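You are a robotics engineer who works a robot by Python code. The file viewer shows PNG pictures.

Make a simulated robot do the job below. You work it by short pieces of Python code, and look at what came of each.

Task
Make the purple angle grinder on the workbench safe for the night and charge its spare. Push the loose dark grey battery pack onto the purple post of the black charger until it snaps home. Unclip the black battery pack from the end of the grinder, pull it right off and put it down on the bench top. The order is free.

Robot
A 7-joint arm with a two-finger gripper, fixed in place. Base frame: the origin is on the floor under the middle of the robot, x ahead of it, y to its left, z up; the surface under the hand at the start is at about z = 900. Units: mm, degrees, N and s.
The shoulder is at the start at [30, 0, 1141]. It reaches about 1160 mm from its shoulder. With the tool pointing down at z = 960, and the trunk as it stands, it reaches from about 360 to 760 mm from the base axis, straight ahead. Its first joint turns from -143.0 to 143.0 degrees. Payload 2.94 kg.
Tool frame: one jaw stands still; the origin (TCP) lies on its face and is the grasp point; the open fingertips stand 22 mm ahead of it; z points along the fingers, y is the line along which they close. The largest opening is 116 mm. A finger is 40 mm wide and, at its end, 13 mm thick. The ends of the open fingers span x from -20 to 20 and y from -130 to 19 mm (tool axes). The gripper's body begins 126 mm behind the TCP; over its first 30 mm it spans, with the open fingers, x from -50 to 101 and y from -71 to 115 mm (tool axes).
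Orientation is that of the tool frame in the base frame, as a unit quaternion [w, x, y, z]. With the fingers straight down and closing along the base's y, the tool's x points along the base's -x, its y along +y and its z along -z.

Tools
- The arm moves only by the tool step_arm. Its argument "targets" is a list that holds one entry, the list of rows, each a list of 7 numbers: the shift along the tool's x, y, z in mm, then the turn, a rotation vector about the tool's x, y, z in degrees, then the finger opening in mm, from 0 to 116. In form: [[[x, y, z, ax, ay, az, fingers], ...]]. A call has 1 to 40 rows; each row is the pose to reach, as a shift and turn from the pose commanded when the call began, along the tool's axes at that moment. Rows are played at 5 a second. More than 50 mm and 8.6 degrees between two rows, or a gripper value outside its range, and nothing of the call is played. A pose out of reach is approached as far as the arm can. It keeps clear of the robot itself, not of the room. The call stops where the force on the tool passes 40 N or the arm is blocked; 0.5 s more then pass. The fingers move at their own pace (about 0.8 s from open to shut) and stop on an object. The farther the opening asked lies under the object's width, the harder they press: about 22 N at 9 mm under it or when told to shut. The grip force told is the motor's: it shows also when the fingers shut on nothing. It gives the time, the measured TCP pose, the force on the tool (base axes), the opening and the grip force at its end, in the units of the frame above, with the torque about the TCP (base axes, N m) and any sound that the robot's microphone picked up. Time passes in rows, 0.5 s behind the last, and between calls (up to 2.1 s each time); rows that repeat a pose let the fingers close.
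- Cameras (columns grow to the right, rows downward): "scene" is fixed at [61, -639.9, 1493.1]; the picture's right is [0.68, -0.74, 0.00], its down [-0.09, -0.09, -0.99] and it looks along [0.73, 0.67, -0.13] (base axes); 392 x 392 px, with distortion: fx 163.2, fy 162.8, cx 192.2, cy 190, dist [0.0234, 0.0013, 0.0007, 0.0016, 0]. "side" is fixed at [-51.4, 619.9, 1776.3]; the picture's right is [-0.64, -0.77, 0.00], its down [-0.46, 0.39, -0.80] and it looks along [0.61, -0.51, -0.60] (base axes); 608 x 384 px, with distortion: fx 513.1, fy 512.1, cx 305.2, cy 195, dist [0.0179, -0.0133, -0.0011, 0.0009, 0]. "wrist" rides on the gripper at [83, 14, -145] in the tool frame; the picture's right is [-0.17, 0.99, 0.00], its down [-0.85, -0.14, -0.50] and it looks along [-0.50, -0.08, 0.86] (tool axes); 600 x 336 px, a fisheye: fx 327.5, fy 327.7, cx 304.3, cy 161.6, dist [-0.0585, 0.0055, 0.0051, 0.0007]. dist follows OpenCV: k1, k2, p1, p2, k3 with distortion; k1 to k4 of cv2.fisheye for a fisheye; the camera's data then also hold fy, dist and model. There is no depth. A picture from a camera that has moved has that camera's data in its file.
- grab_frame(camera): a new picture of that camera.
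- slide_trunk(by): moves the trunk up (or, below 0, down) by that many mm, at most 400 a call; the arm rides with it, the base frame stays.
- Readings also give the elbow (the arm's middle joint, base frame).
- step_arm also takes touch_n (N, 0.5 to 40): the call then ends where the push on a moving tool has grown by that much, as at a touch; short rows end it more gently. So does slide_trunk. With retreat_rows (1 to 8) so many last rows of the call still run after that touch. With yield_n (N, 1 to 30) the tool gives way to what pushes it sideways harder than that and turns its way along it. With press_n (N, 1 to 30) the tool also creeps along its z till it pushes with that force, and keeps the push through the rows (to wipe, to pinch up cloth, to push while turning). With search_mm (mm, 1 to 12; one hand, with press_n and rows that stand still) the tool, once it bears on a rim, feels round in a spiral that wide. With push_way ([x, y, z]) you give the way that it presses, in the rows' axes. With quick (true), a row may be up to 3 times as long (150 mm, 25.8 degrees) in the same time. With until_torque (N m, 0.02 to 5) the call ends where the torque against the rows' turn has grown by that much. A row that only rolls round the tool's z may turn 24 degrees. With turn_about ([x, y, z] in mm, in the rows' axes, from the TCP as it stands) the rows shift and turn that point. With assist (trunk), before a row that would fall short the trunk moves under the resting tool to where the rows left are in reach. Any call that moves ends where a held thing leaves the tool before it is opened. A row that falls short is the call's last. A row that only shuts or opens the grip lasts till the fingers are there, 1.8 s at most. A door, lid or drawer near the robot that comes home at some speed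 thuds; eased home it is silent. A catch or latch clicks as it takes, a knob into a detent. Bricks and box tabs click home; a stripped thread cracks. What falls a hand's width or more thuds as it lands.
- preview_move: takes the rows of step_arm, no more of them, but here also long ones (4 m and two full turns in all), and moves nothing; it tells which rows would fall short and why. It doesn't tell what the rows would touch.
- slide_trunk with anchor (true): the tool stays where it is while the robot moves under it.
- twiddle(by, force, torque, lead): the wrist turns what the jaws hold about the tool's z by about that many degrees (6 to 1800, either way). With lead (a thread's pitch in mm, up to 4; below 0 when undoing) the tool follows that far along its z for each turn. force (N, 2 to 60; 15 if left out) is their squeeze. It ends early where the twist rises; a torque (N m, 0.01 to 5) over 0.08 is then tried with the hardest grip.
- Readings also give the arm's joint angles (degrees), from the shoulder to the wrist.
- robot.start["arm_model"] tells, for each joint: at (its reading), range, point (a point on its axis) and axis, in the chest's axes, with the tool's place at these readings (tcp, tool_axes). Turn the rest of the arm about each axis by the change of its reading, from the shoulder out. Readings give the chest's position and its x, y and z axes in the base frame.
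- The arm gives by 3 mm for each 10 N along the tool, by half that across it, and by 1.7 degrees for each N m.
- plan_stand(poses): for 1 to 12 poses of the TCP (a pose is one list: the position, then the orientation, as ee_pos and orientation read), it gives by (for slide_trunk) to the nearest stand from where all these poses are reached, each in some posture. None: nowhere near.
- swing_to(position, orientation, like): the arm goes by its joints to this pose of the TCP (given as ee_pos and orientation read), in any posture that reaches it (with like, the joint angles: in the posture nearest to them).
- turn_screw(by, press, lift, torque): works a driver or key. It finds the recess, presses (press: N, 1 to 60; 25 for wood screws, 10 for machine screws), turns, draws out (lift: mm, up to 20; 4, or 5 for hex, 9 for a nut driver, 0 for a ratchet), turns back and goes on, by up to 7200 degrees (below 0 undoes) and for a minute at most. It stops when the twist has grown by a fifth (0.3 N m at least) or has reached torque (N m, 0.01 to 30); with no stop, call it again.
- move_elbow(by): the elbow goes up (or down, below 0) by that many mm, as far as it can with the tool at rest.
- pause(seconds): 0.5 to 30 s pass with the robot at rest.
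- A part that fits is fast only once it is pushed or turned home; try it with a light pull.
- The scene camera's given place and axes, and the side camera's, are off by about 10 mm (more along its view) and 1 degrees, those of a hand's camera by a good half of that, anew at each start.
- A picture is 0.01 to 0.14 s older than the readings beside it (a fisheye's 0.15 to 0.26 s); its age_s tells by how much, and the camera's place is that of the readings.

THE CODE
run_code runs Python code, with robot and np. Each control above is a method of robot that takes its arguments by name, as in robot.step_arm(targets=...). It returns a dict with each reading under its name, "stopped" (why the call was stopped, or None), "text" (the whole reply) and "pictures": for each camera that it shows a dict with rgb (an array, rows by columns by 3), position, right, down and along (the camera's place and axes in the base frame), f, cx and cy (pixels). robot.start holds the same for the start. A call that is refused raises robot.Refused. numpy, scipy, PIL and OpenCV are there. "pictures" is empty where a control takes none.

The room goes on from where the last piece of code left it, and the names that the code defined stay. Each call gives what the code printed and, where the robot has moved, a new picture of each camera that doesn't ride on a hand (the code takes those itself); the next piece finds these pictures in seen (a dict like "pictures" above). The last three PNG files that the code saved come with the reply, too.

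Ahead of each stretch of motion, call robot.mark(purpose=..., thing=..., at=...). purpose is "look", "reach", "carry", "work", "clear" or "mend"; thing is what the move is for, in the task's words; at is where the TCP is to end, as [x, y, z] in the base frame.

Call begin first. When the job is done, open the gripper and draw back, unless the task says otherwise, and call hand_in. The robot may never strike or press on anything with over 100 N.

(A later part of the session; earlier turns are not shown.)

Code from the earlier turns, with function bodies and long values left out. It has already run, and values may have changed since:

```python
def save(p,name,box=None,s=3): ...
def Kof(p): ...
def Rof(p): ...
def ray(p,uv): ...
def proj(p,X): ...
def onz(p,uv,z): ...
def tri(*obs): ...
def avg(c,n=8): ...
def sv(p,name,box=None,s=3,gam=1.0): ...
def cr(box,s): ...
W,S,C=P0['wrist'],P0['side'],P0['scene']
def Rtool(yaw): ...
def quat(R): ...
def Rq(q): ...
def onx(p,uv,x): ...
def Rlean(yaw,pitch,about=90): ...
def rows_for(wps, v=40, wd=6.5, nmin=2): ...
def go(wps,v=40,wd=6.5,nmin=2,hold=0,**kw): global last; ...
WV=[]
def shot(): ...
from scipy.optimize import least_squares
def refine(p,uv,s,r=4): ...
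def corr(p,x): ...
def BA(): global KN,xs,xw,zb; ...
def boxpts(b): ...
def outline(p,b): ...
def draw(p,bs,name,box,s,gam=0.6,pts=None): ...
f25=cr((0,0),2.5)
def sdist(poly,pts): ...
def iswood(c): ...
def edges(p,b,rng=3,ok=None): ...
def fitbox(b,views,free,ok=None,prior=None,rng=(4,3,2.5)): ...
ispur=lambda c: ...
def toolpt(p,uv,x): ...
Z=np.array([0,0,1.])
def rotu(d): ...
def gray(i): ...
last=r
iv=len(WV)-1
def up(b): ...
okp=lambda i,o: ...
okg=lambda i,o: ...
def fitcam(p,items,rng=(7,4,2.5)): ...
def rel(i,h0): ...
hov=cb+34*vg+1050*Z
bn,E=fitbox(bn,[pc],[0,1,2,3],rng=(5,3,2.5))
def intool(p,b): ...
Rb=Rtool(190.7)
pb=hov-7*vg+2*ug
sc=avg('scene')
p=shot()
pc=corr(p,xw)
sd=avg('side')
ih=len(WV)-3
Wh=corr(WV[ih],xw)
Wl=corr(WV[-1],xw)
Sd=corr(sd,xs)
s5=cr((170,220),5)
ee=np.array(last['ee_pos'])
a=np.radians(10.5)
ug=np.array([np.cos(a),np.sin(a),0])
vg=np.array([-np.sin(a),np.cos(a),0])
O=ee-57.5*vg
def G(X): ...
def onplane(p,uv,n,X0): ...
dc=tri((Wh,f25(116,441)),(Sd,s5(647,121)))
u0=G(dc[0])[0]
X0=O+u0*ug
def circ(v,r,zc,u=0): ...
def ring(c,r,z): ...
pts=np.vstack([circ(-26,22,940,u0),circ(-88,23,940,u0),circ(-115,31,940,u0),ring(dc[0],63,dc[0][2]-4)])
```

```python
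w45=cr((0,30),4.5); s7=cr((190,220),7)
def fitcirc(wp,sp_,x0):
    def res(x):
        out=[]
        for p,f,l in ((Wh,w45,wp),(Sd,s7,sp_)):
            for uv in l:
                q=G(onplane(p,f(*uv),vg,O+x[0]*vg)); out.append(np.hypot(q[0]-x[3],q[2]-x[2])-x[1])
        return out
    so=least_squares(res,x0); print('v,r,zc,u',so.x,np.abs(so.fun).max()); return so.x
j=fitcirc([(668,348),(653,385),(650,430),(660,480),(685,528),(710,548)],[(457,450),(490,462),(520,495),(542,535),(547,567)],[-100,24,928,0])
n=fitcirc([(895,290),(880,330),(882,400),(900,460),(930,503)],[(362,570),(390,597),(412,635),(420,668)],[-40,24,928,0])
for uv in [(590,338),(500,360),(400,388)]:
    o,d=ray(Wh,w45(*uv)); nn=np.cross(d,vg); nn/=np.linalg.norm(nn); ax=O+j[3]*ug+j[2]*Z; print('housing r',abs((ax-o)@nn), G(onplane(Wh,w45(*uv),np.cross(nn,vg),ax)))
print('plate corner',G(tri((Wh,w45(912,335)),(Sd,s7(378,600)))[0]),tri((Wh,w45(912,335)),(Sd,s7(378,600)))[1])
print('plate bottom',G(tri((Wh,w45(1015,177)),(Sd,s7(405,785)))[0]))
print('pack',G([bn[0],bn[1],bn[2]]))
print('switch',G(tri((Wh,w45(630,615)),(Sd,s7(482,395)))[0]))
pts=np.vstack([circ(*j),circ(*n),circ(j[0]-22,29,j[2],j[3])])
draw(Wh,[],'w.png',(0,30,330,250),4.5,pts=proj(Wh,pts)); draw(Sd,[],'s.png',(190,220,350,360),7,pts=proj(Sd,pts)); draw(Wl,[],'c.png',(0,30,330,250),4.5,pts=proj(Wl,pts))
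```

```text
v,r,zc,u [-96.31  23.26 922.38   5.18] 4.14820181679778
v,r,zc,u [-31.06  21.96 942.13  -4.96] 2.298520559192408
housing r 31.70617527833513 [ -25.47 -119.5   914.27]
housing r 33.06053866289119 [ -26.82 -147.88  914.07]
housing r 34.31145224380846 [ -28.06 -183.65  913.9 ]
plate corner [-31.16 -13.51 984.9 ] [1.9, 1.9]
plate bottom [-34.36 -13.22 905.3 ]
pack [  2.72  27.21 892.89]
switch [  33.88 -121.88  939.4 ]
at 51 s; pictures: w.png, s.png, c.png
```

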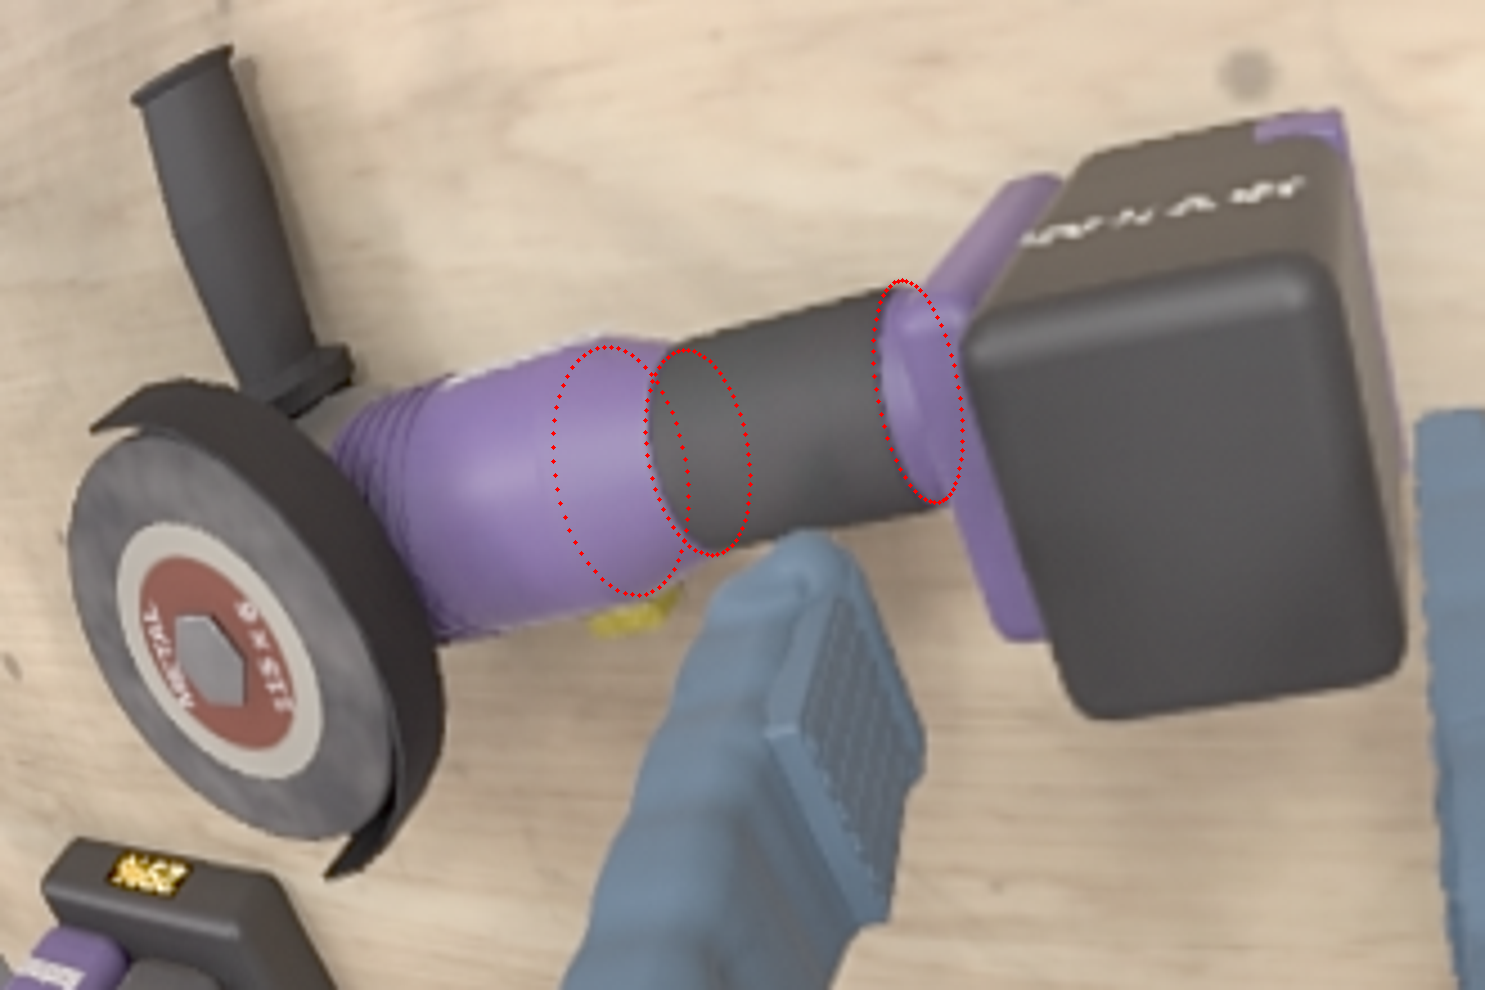

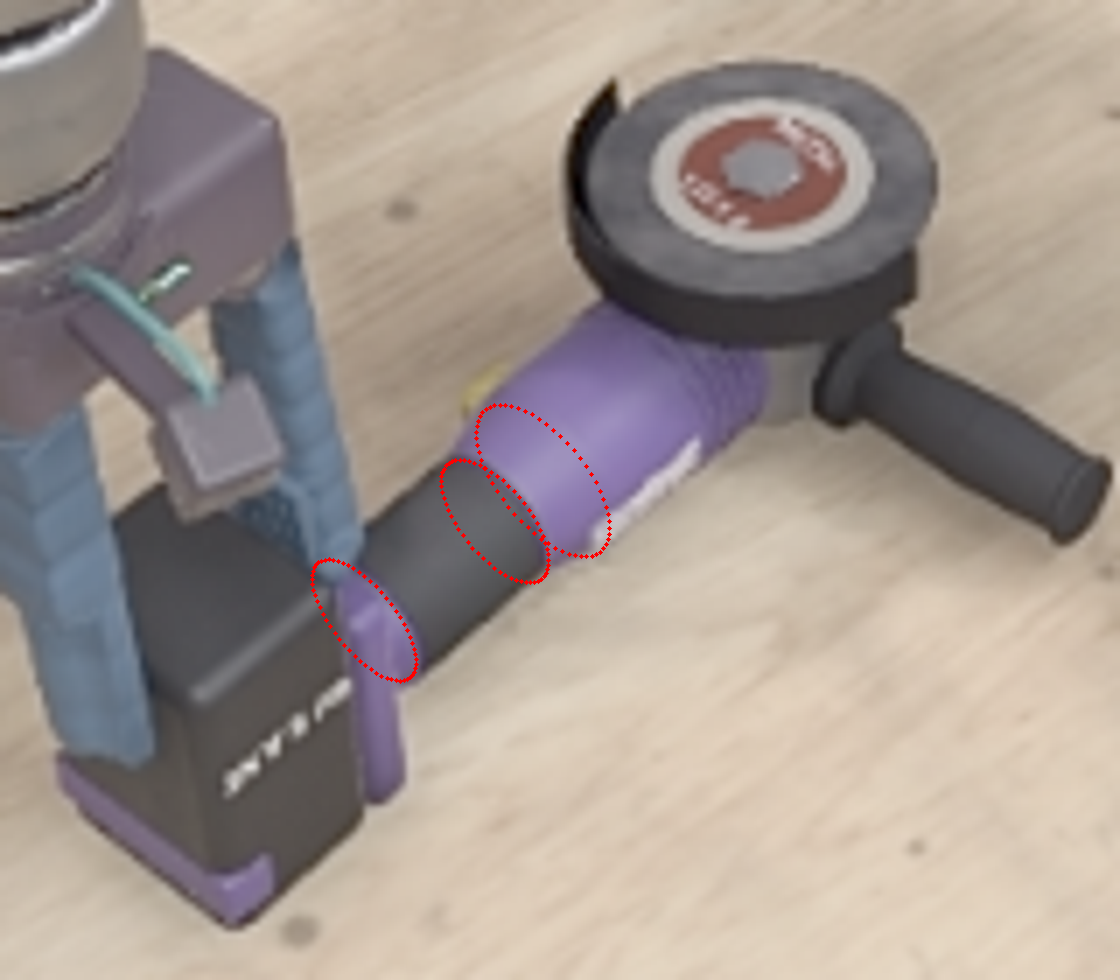

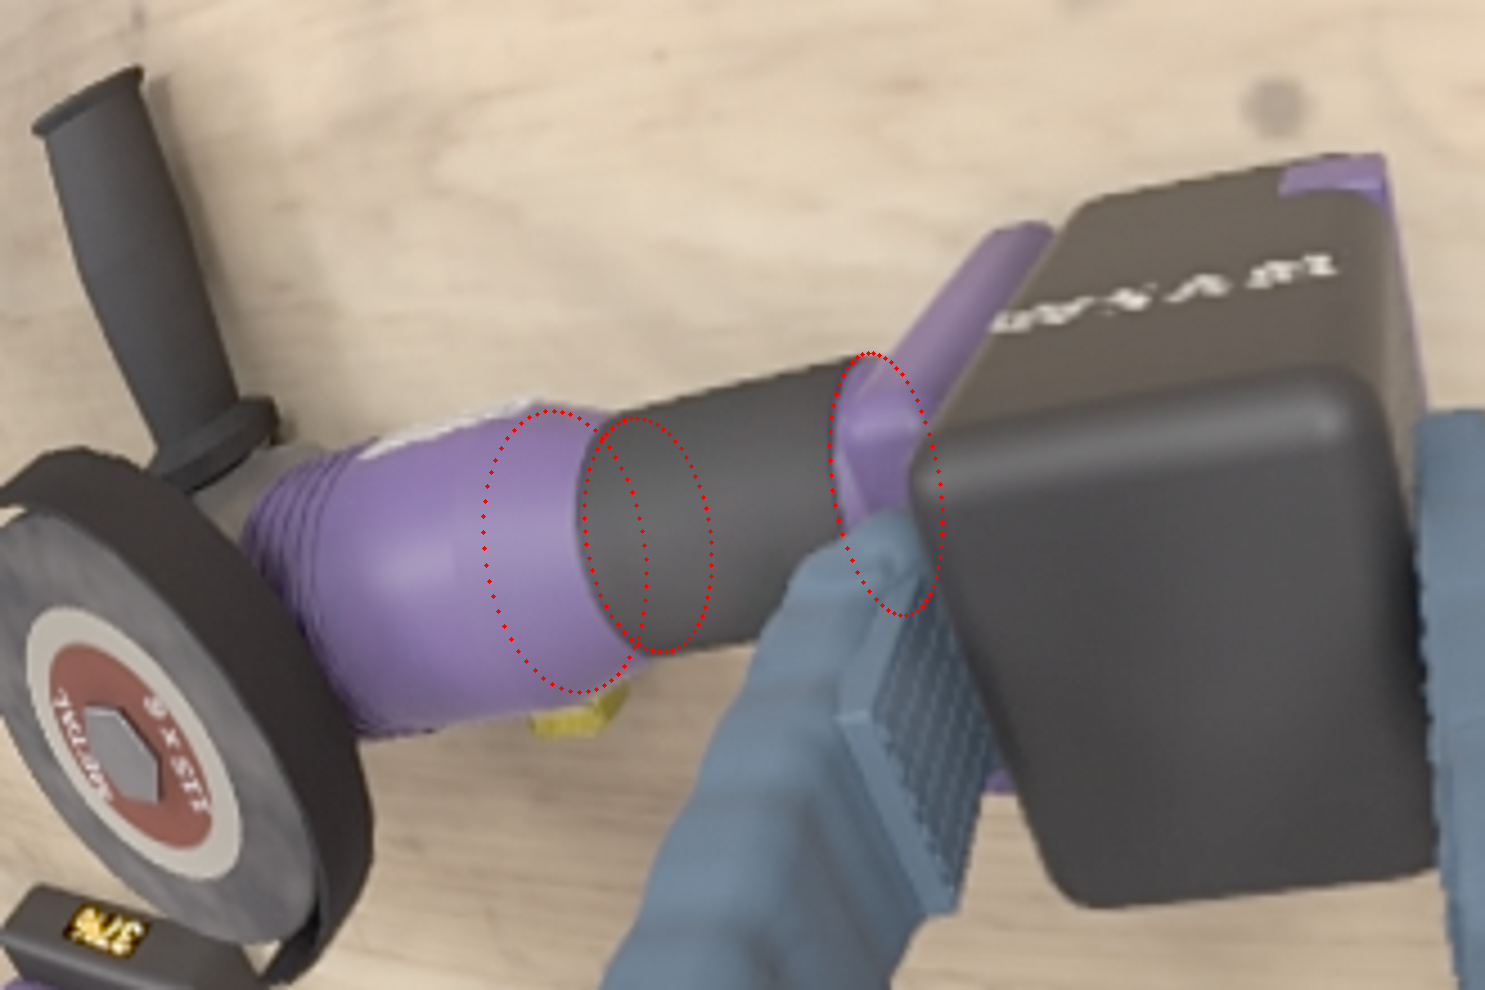

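```python
def Pg(u,v,z): return O+u*ug+v*vg+z*Z
Rb=Rtool(190.6)
wps=[(Pg(1,58,1008),Rb,64),(Pg(1,57,1037),Rb,67),(Pg(1,-22,1037),rotu(18)@Rb,95),(Pg(1,-27,1024),rotu(21)@Rb,98),(Pg(1,-22,1013),rotu(21)@Rb,98)]
print(robot.preview_move(targets=[rows_for(wps+[(Pg(1,-15,995),rotu(27)@Rb,98)],v=16,wd=4)])['text'])
```

```text
every row is in reach
at 51 s; pictures: scene, side
```

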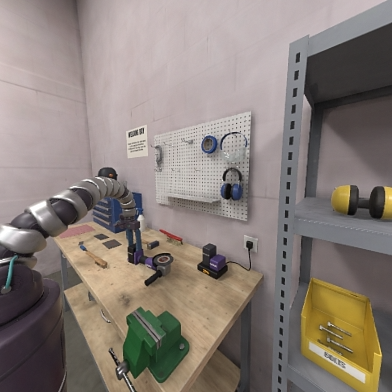

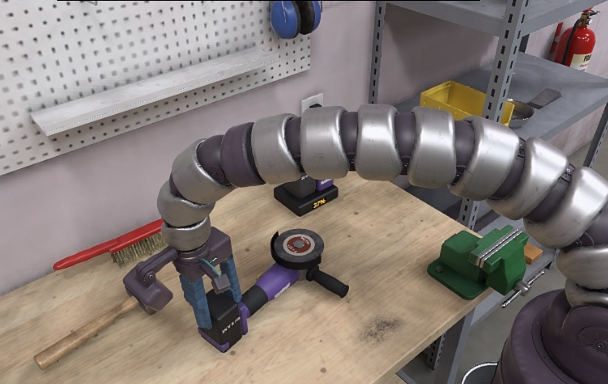

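```python
wps=[(Pg(1,59,1008),Rb,65),(Pg(1,57,1040),Rb,68),(Pg(1,-22,1039),rotu(18)@Rb,95),(Pg(1,-27,1024),rotu(21)@Rb,98),(Pg(1,-23,1014),rotu(21)@Rb,98)]
robot.mark(purpose='reach',thing='black battery pack',at=list(wps[-1][0]))
r=go(wps,v=16,wd=4,hold=1)
p=shot(); pc=corr(p,xw); draw(pc,[],'w.png',(0,0,600,336),2.5)
sd=avg('side'); sv(sd,'s.png',(170,220,370,370),5,0.7);sc=avg('scene'); sv(sc,'c.png',(120,230,180,285),16,0.6)
print(G(r['ee_pos']))
```

```text
time: 54.4
ee_pos: [584.4, 283.3, 1013.9]
orientation: [-0.014, -0.091, 0.979, 0.179]
ft_force: [0.5, -1.2, 1.3]
moment: [0.01, 0.02, 0.0]
finger_gap: 97.9
finger_force: 0.1
joint angles: [-8.4, 18.6, -6.8, 17.4, 35.0, 18.3, -11.4]
elbow: [440.2, 124.3, 1454.8]
joints allow a turn about the tool's z of: [180.0, -160.0]
trunk travel left (down, up): [-320.0, 170.0]
chest position: [2.5, 1.0, 1225.4]
chest axes: [[1.0, -0.0002, -0.0021], [0.0002, 1.0, -0.0005], [0.0021, 0.0005, 1.0]]
stopped: None | rot err [-0.25 -0.31 -0.03]
[   0.55  -24.57 1013.9 ]
at 54 s; pictures: scene, side, w.png, s.png, c.png
```

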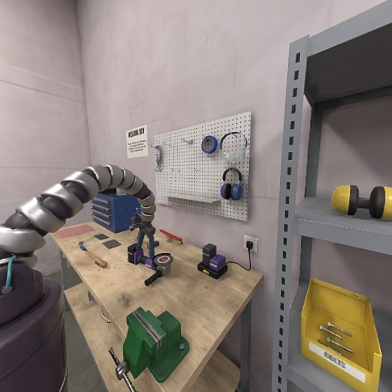

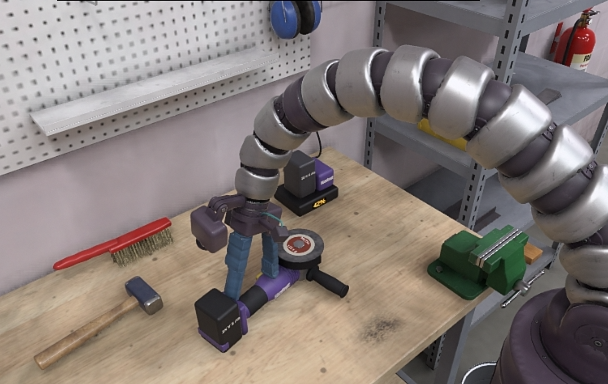

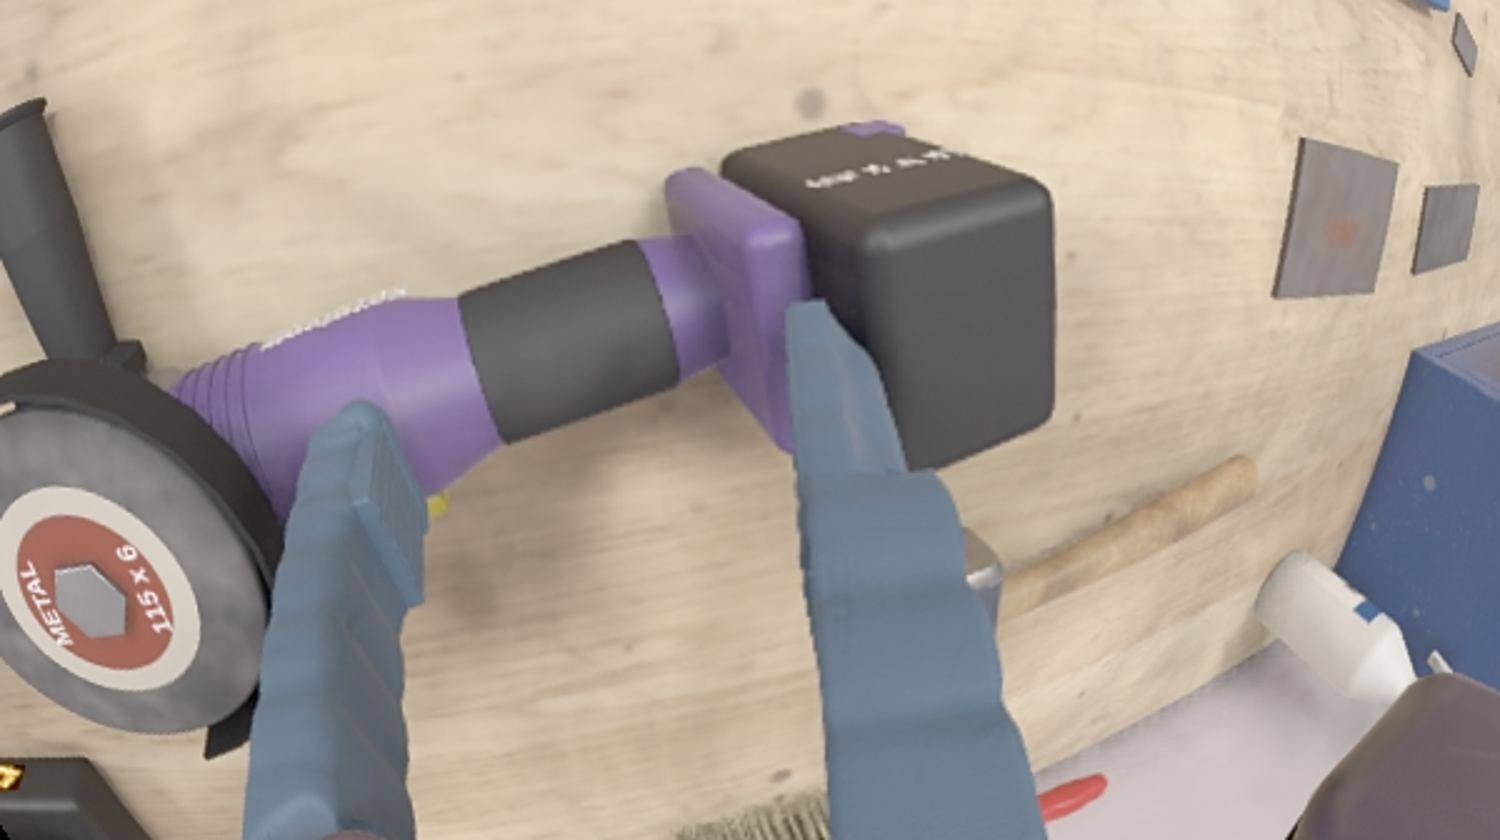

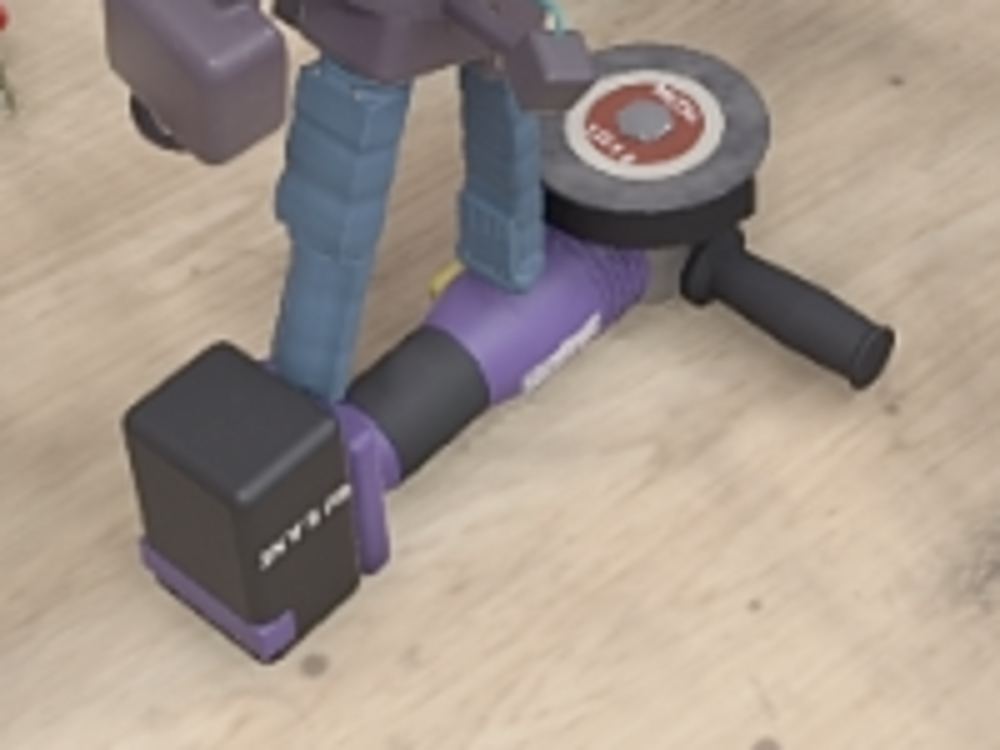

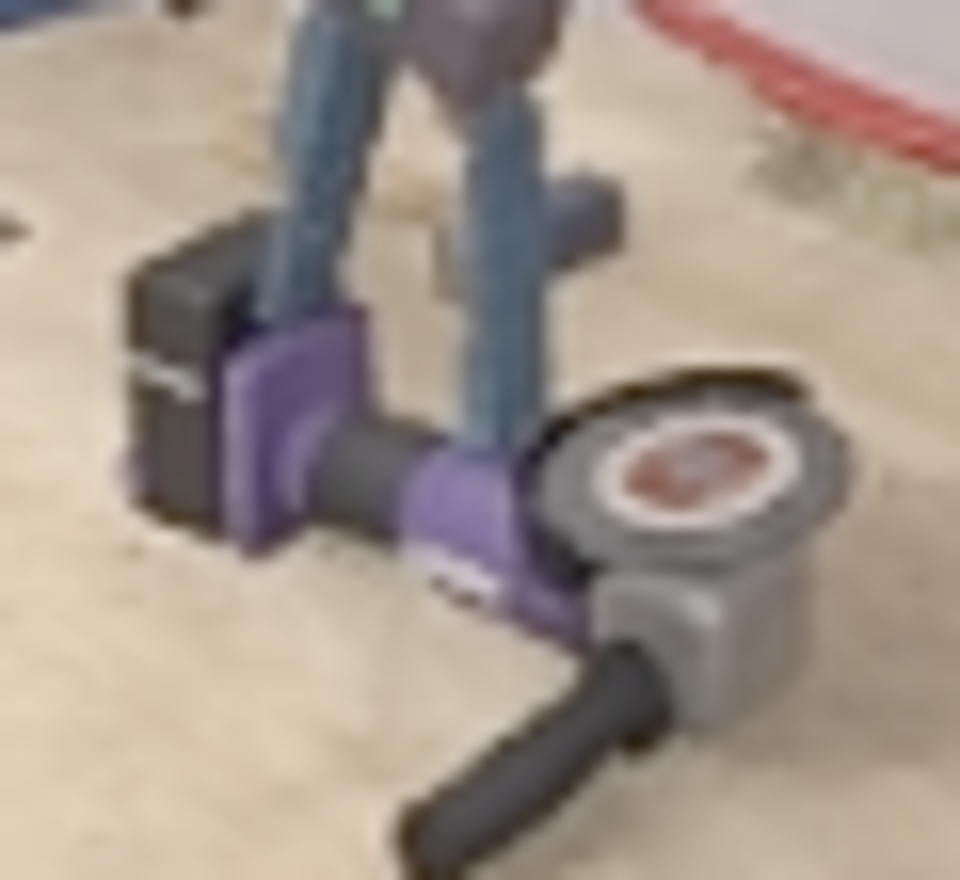

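```python
robot.mark(purpose='work',thing='black battery pack',at=list(Pg(1,-17,1008)))
r=go([(Pg(1,-17.5,1010),rotu(21)@Rb,98),(Pg(0,-17.5,1001),rotu(24.5)@Rb,98)],v=3,wd=1.2,hold=2)
p=shot(); pc=corr(p,xw); draw(pc,[],'w.png',(0,0,600,336),2.5)
sd=avg('side'); sv(sd,'s.png',(170,220,370,370),5,0.7)
print(G(r['ee_pos']))
```

```text
time: 56.2
ee_pos: [583.4, 286.3, 1010.5]
orientation: [-0.011, -0.09, 0.98, 0.177]
ft_force: [0.0, -4.4, 27.6]
mean force: [-0.12, -4.0, 26.85]
moment: [-2.24, -0.42, 0.04]
finger_gap: 96.8
finger_force: 0.1
joint angles: [-8.7, 18.8, -7.0, 17.4, 35.0, 18.0, -10.9]
elbow: [438.7, 125.5, 1453.9]
joints allow a turn about the tool's z of: [180.0, -160.0]
trunk travel left (down, up): [-320.0, 170.0]
chest position: [0.9, 0.3, 1225.7]
chest axes: [[1.0, 0.0001, -0.0005], [-0.0001, 1.0, 0.0003], [0.0005, -0.0003, 1.0]]
stopped: None | rot err [-3.91 -1.28 -0.23]
[   0.12  -21.44 1010.5 ]
at 56 s; pictures: scene, side, w.png, s.png
```

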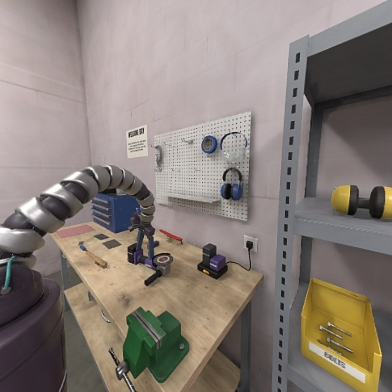

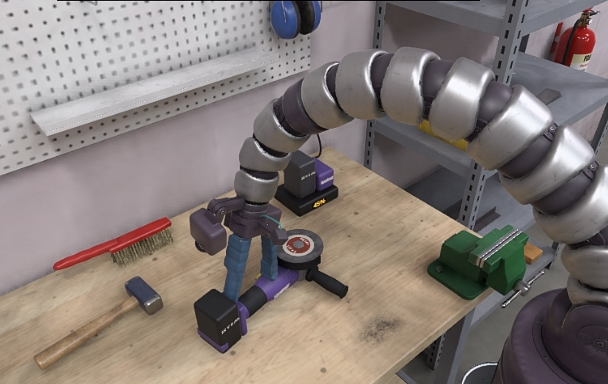

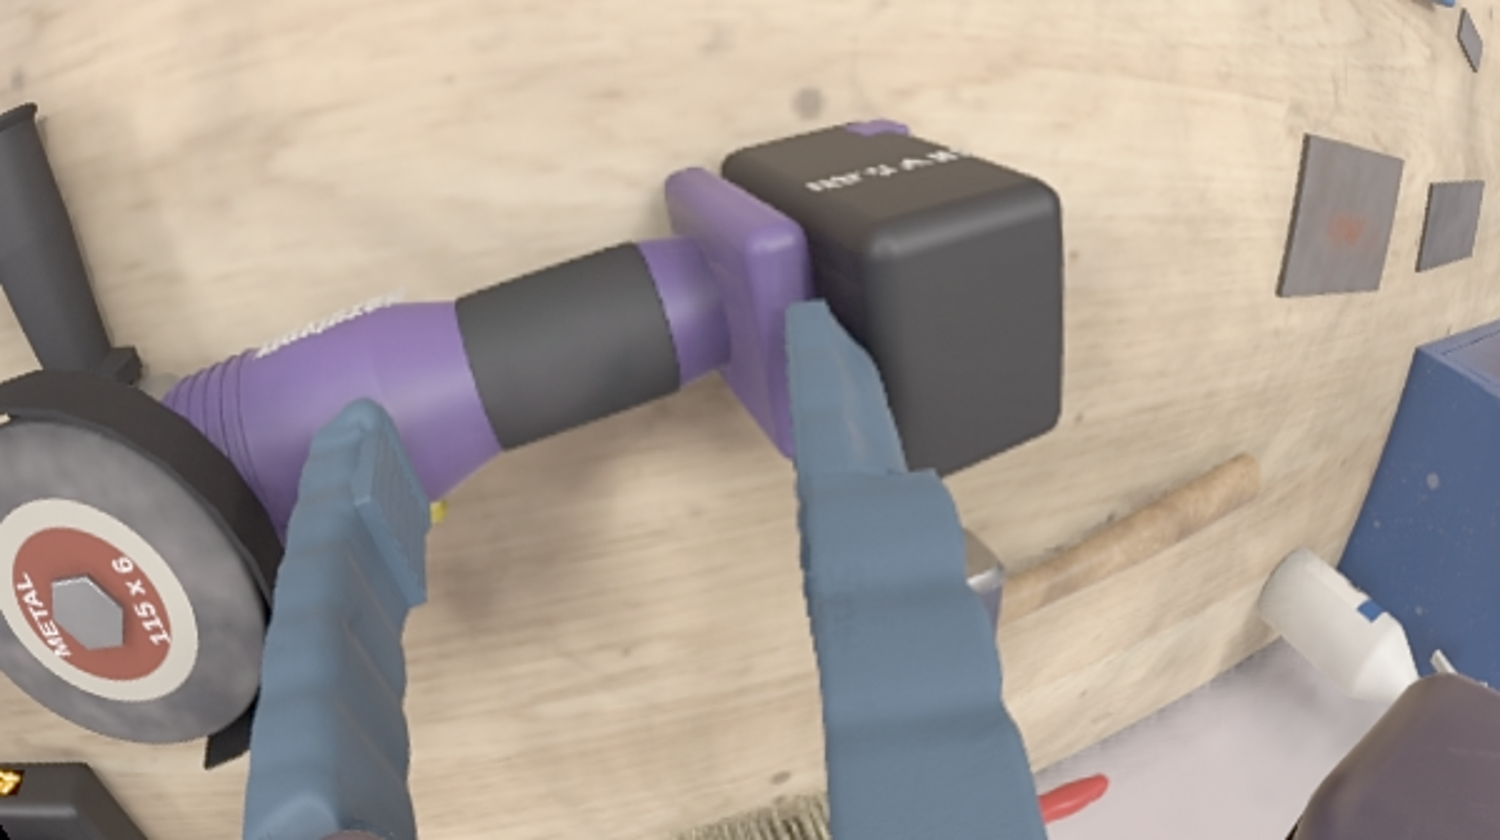

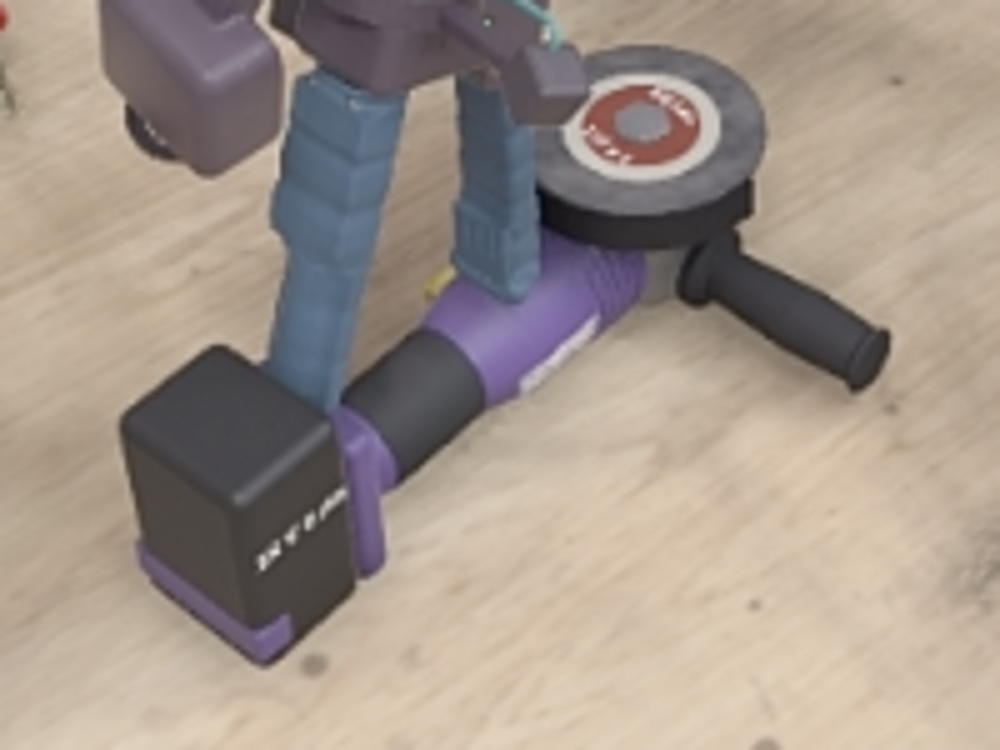

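```python
robot.mark(purpose='work',thing='black battery pack',at=list(Pg(0,-13,1008)))
r=go([(Pg(0,-14,1001),rotu(25)@Rb,116)],nmin=6,hold=3)
p=shot(); pc=corr(p,xw); draw(pc,[],'w.png',(0,0,600,336),2.5)
sd=avg('side'); sv(sd,'s.png',(170,220,370,370),5,0.7)
print(G(r['ee_pos']))
```

```text
time: 58.1
ee_pos: [582.9, 289.4, 1010.2]
orientation: [-0.008, -0.09, 0.98, 0.178]
ft_force: [-0.3, -4.0, 24.2]
mean force: [-0.85, -3.86, 23.67]
moment: [-2.33, -0.39, -0.16]
finger_gap: 110.3
finger_force: 0.0
joint angles: [-9.0, 18.7, -7.0, 17.5, 35.3, 17.9, -10.9]
elbow: [442.2, 130.3, 1452.7]
joints allow a turn about the tool's z of: [180.0, -160.0]
trunk travel left (down, up): [-320.0, 170.0]
chest position: [1.1, 0.3, 1225.6]
chest axes: [[1.0, -0.0001, -0.0007], [0.0001, 1.0, 0.0002], [0.0007, -0.0002, 1.0]]
stopped: None | rot err [-4.26 -1.7  -0.3 ]
[   0.19  -18.3  1010.2 ]
at 58 s; pictures: scene, side, w.png, s.png
```

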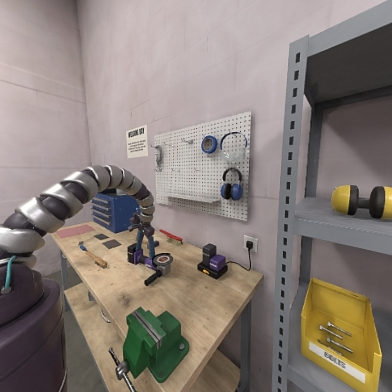

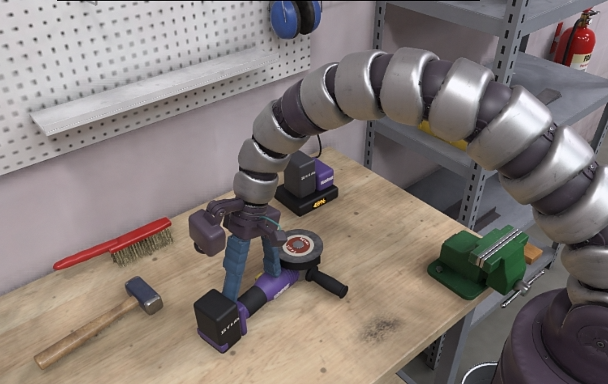

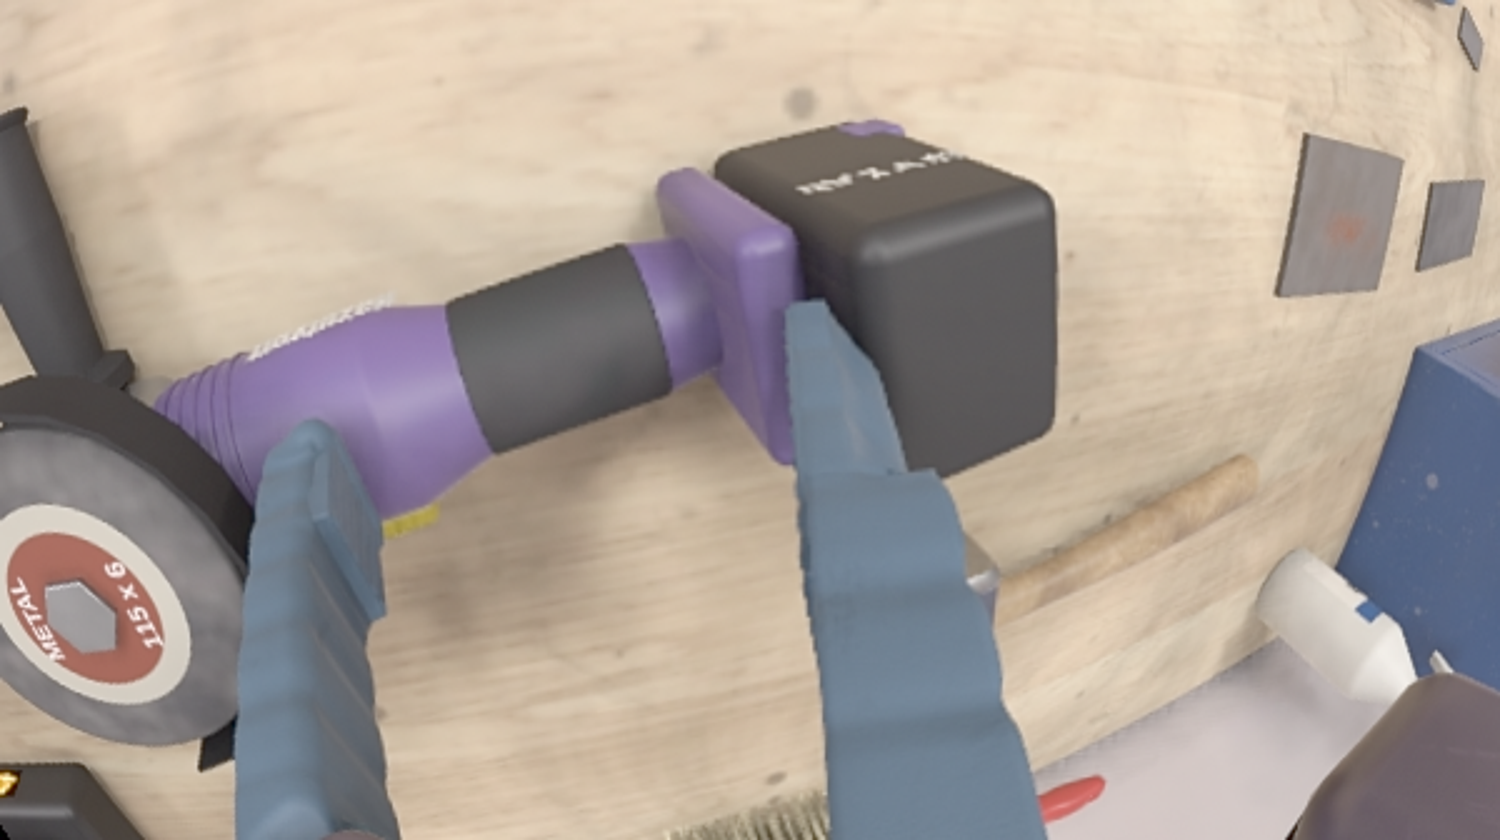

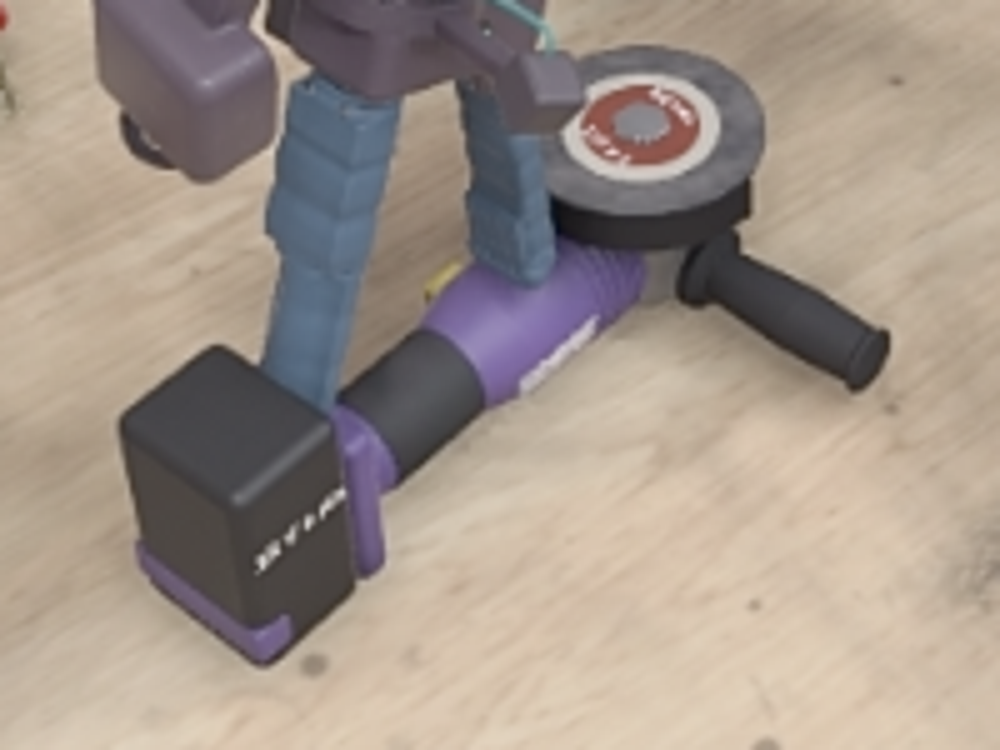

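```python
robot.mark(purpose='work',thing='black battery pack',at=list(Pg(0,-8,1008)))
r=go([(Pg(0,-4,999),rotu(26)@Rb,116)],nmin=6,hold=2)
p=shot(); pc=corr(p,xw); draw(pc,[],'w.png',(0,0,600,336),2.5)
sd=avg('side'); sv(sd,'s.png',(170,220,370,370),5,0.7)
print(G(r['ee_pos']))
```

```text
time: 59.8
ee_pos: [583.7, 295.0, 1010.3]
orientation: [-0.009, -0.089, 0.98, 0.178]
ft_force: [0.5, -13.3, 26.2]
mean force: [0.65, -13.05, 27.0]
moment: [-2.74, -0.45, -0.11]
finger_gap: 111.9
finger_force: 0.1
joint angles: [-9.4, 18.8, -7.1, 17.4, 35.3, 17.8, -10.2]
elbow: [440.7, 131.9, 1450.0]
joints allow a turn about the tool's z of: [180.0, -160.0]
trunk travel left (down, up): [-320.0, 170.0]
chest position: [-0.3, -1.4, 1225.7]
chest axes: [[1.0, -0.0002, -0.0007], [0.0002, 1.0, 0.0014], [0.0007, -0.0014, 1.0]]
stopped: None | rot err [-5.26 -1.74 -0.4 ]
[   2.    -12.94 1010.3 ]
at 60 s; pictures: scene, side, w.png, s.png
```

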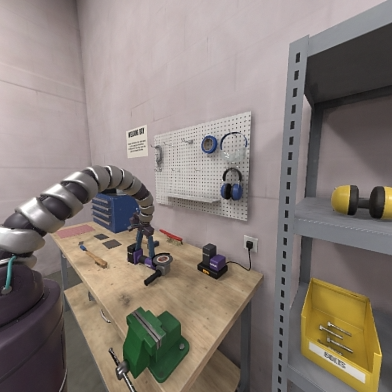

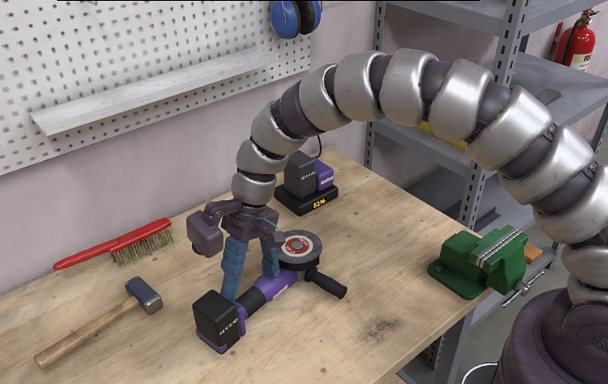

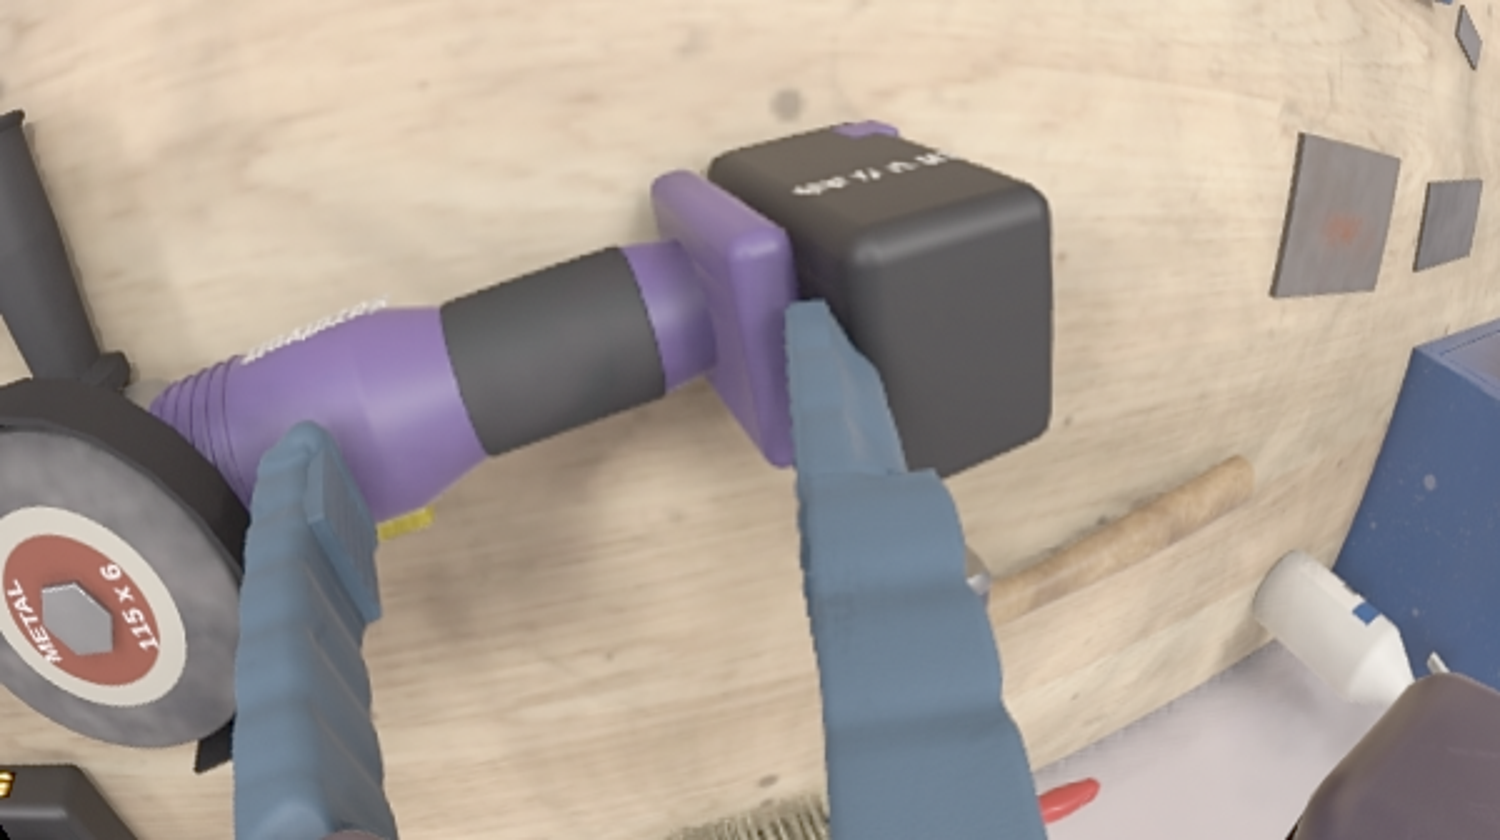

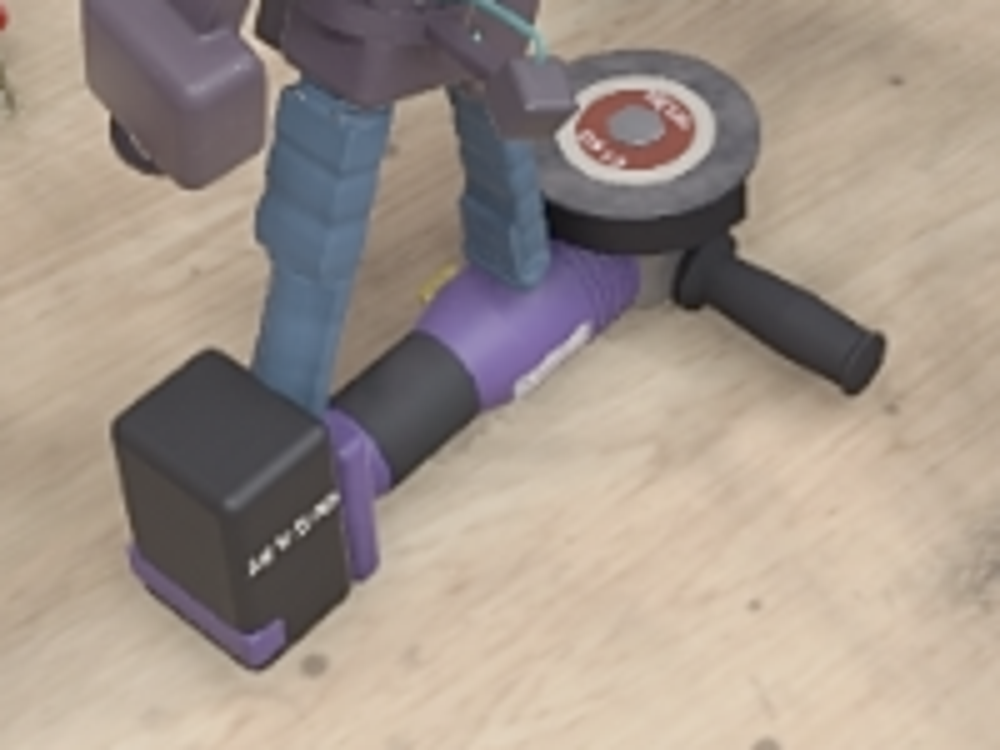

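```python
robot.mark(purpose='work',thing='black battery pack',at=list(Pg(1,-11,1000)))
r=go([(Pg(1,-7,1001),rotu(17)@Rb,116),(Pg(0,-5,996),rotu(12)@Rb,116)],v=2,wd=2.5,hold=2)
p=shot(); pc=corr(p,xw); draw(pc,[],'w.png',(0,0,600,336),2.5)
sd=avg('side'); sv(sd,'s.png',(170,220,370,370),5,0.7)
print(G(r['ee_pos']))
```

```text
time: 61.9
ee_pos: [581.1, 299.6, 1007.4]
orientation: [-0.009, -0.093, 0.99, 0.106]
ft_force: [3.4, -5.7, 24.0]
mean force: [2.9, -5.12, 24.68]
moment: [0.07, 0.21, -0.05]
finger_gap: 116.0
finger_force: 0.0
joint angles: [-7.9, 19.2, -12.0, 15.6, 29.0, 19.1, 2.5]
elbow: [428.0, 168.4, 1447.1]
joints allow a turn about the tool's z of: [170.0, -190.0]
trunk travel left (down, up): [-320.0, 170.0]
chest position: [2.2, -0.7, 1226.3]
chest axes: [[1.0, 0.0, -0.001], [0.0, 1.0, 0.0005], [0.001, -0.0005, 1.0]]
stopped: None | rot err [ 0.23 -0.05  0.12]
[   0.28   -7.95 1007.4 ]
at 62 s; pictures: scene, side, w.png, s.png
```

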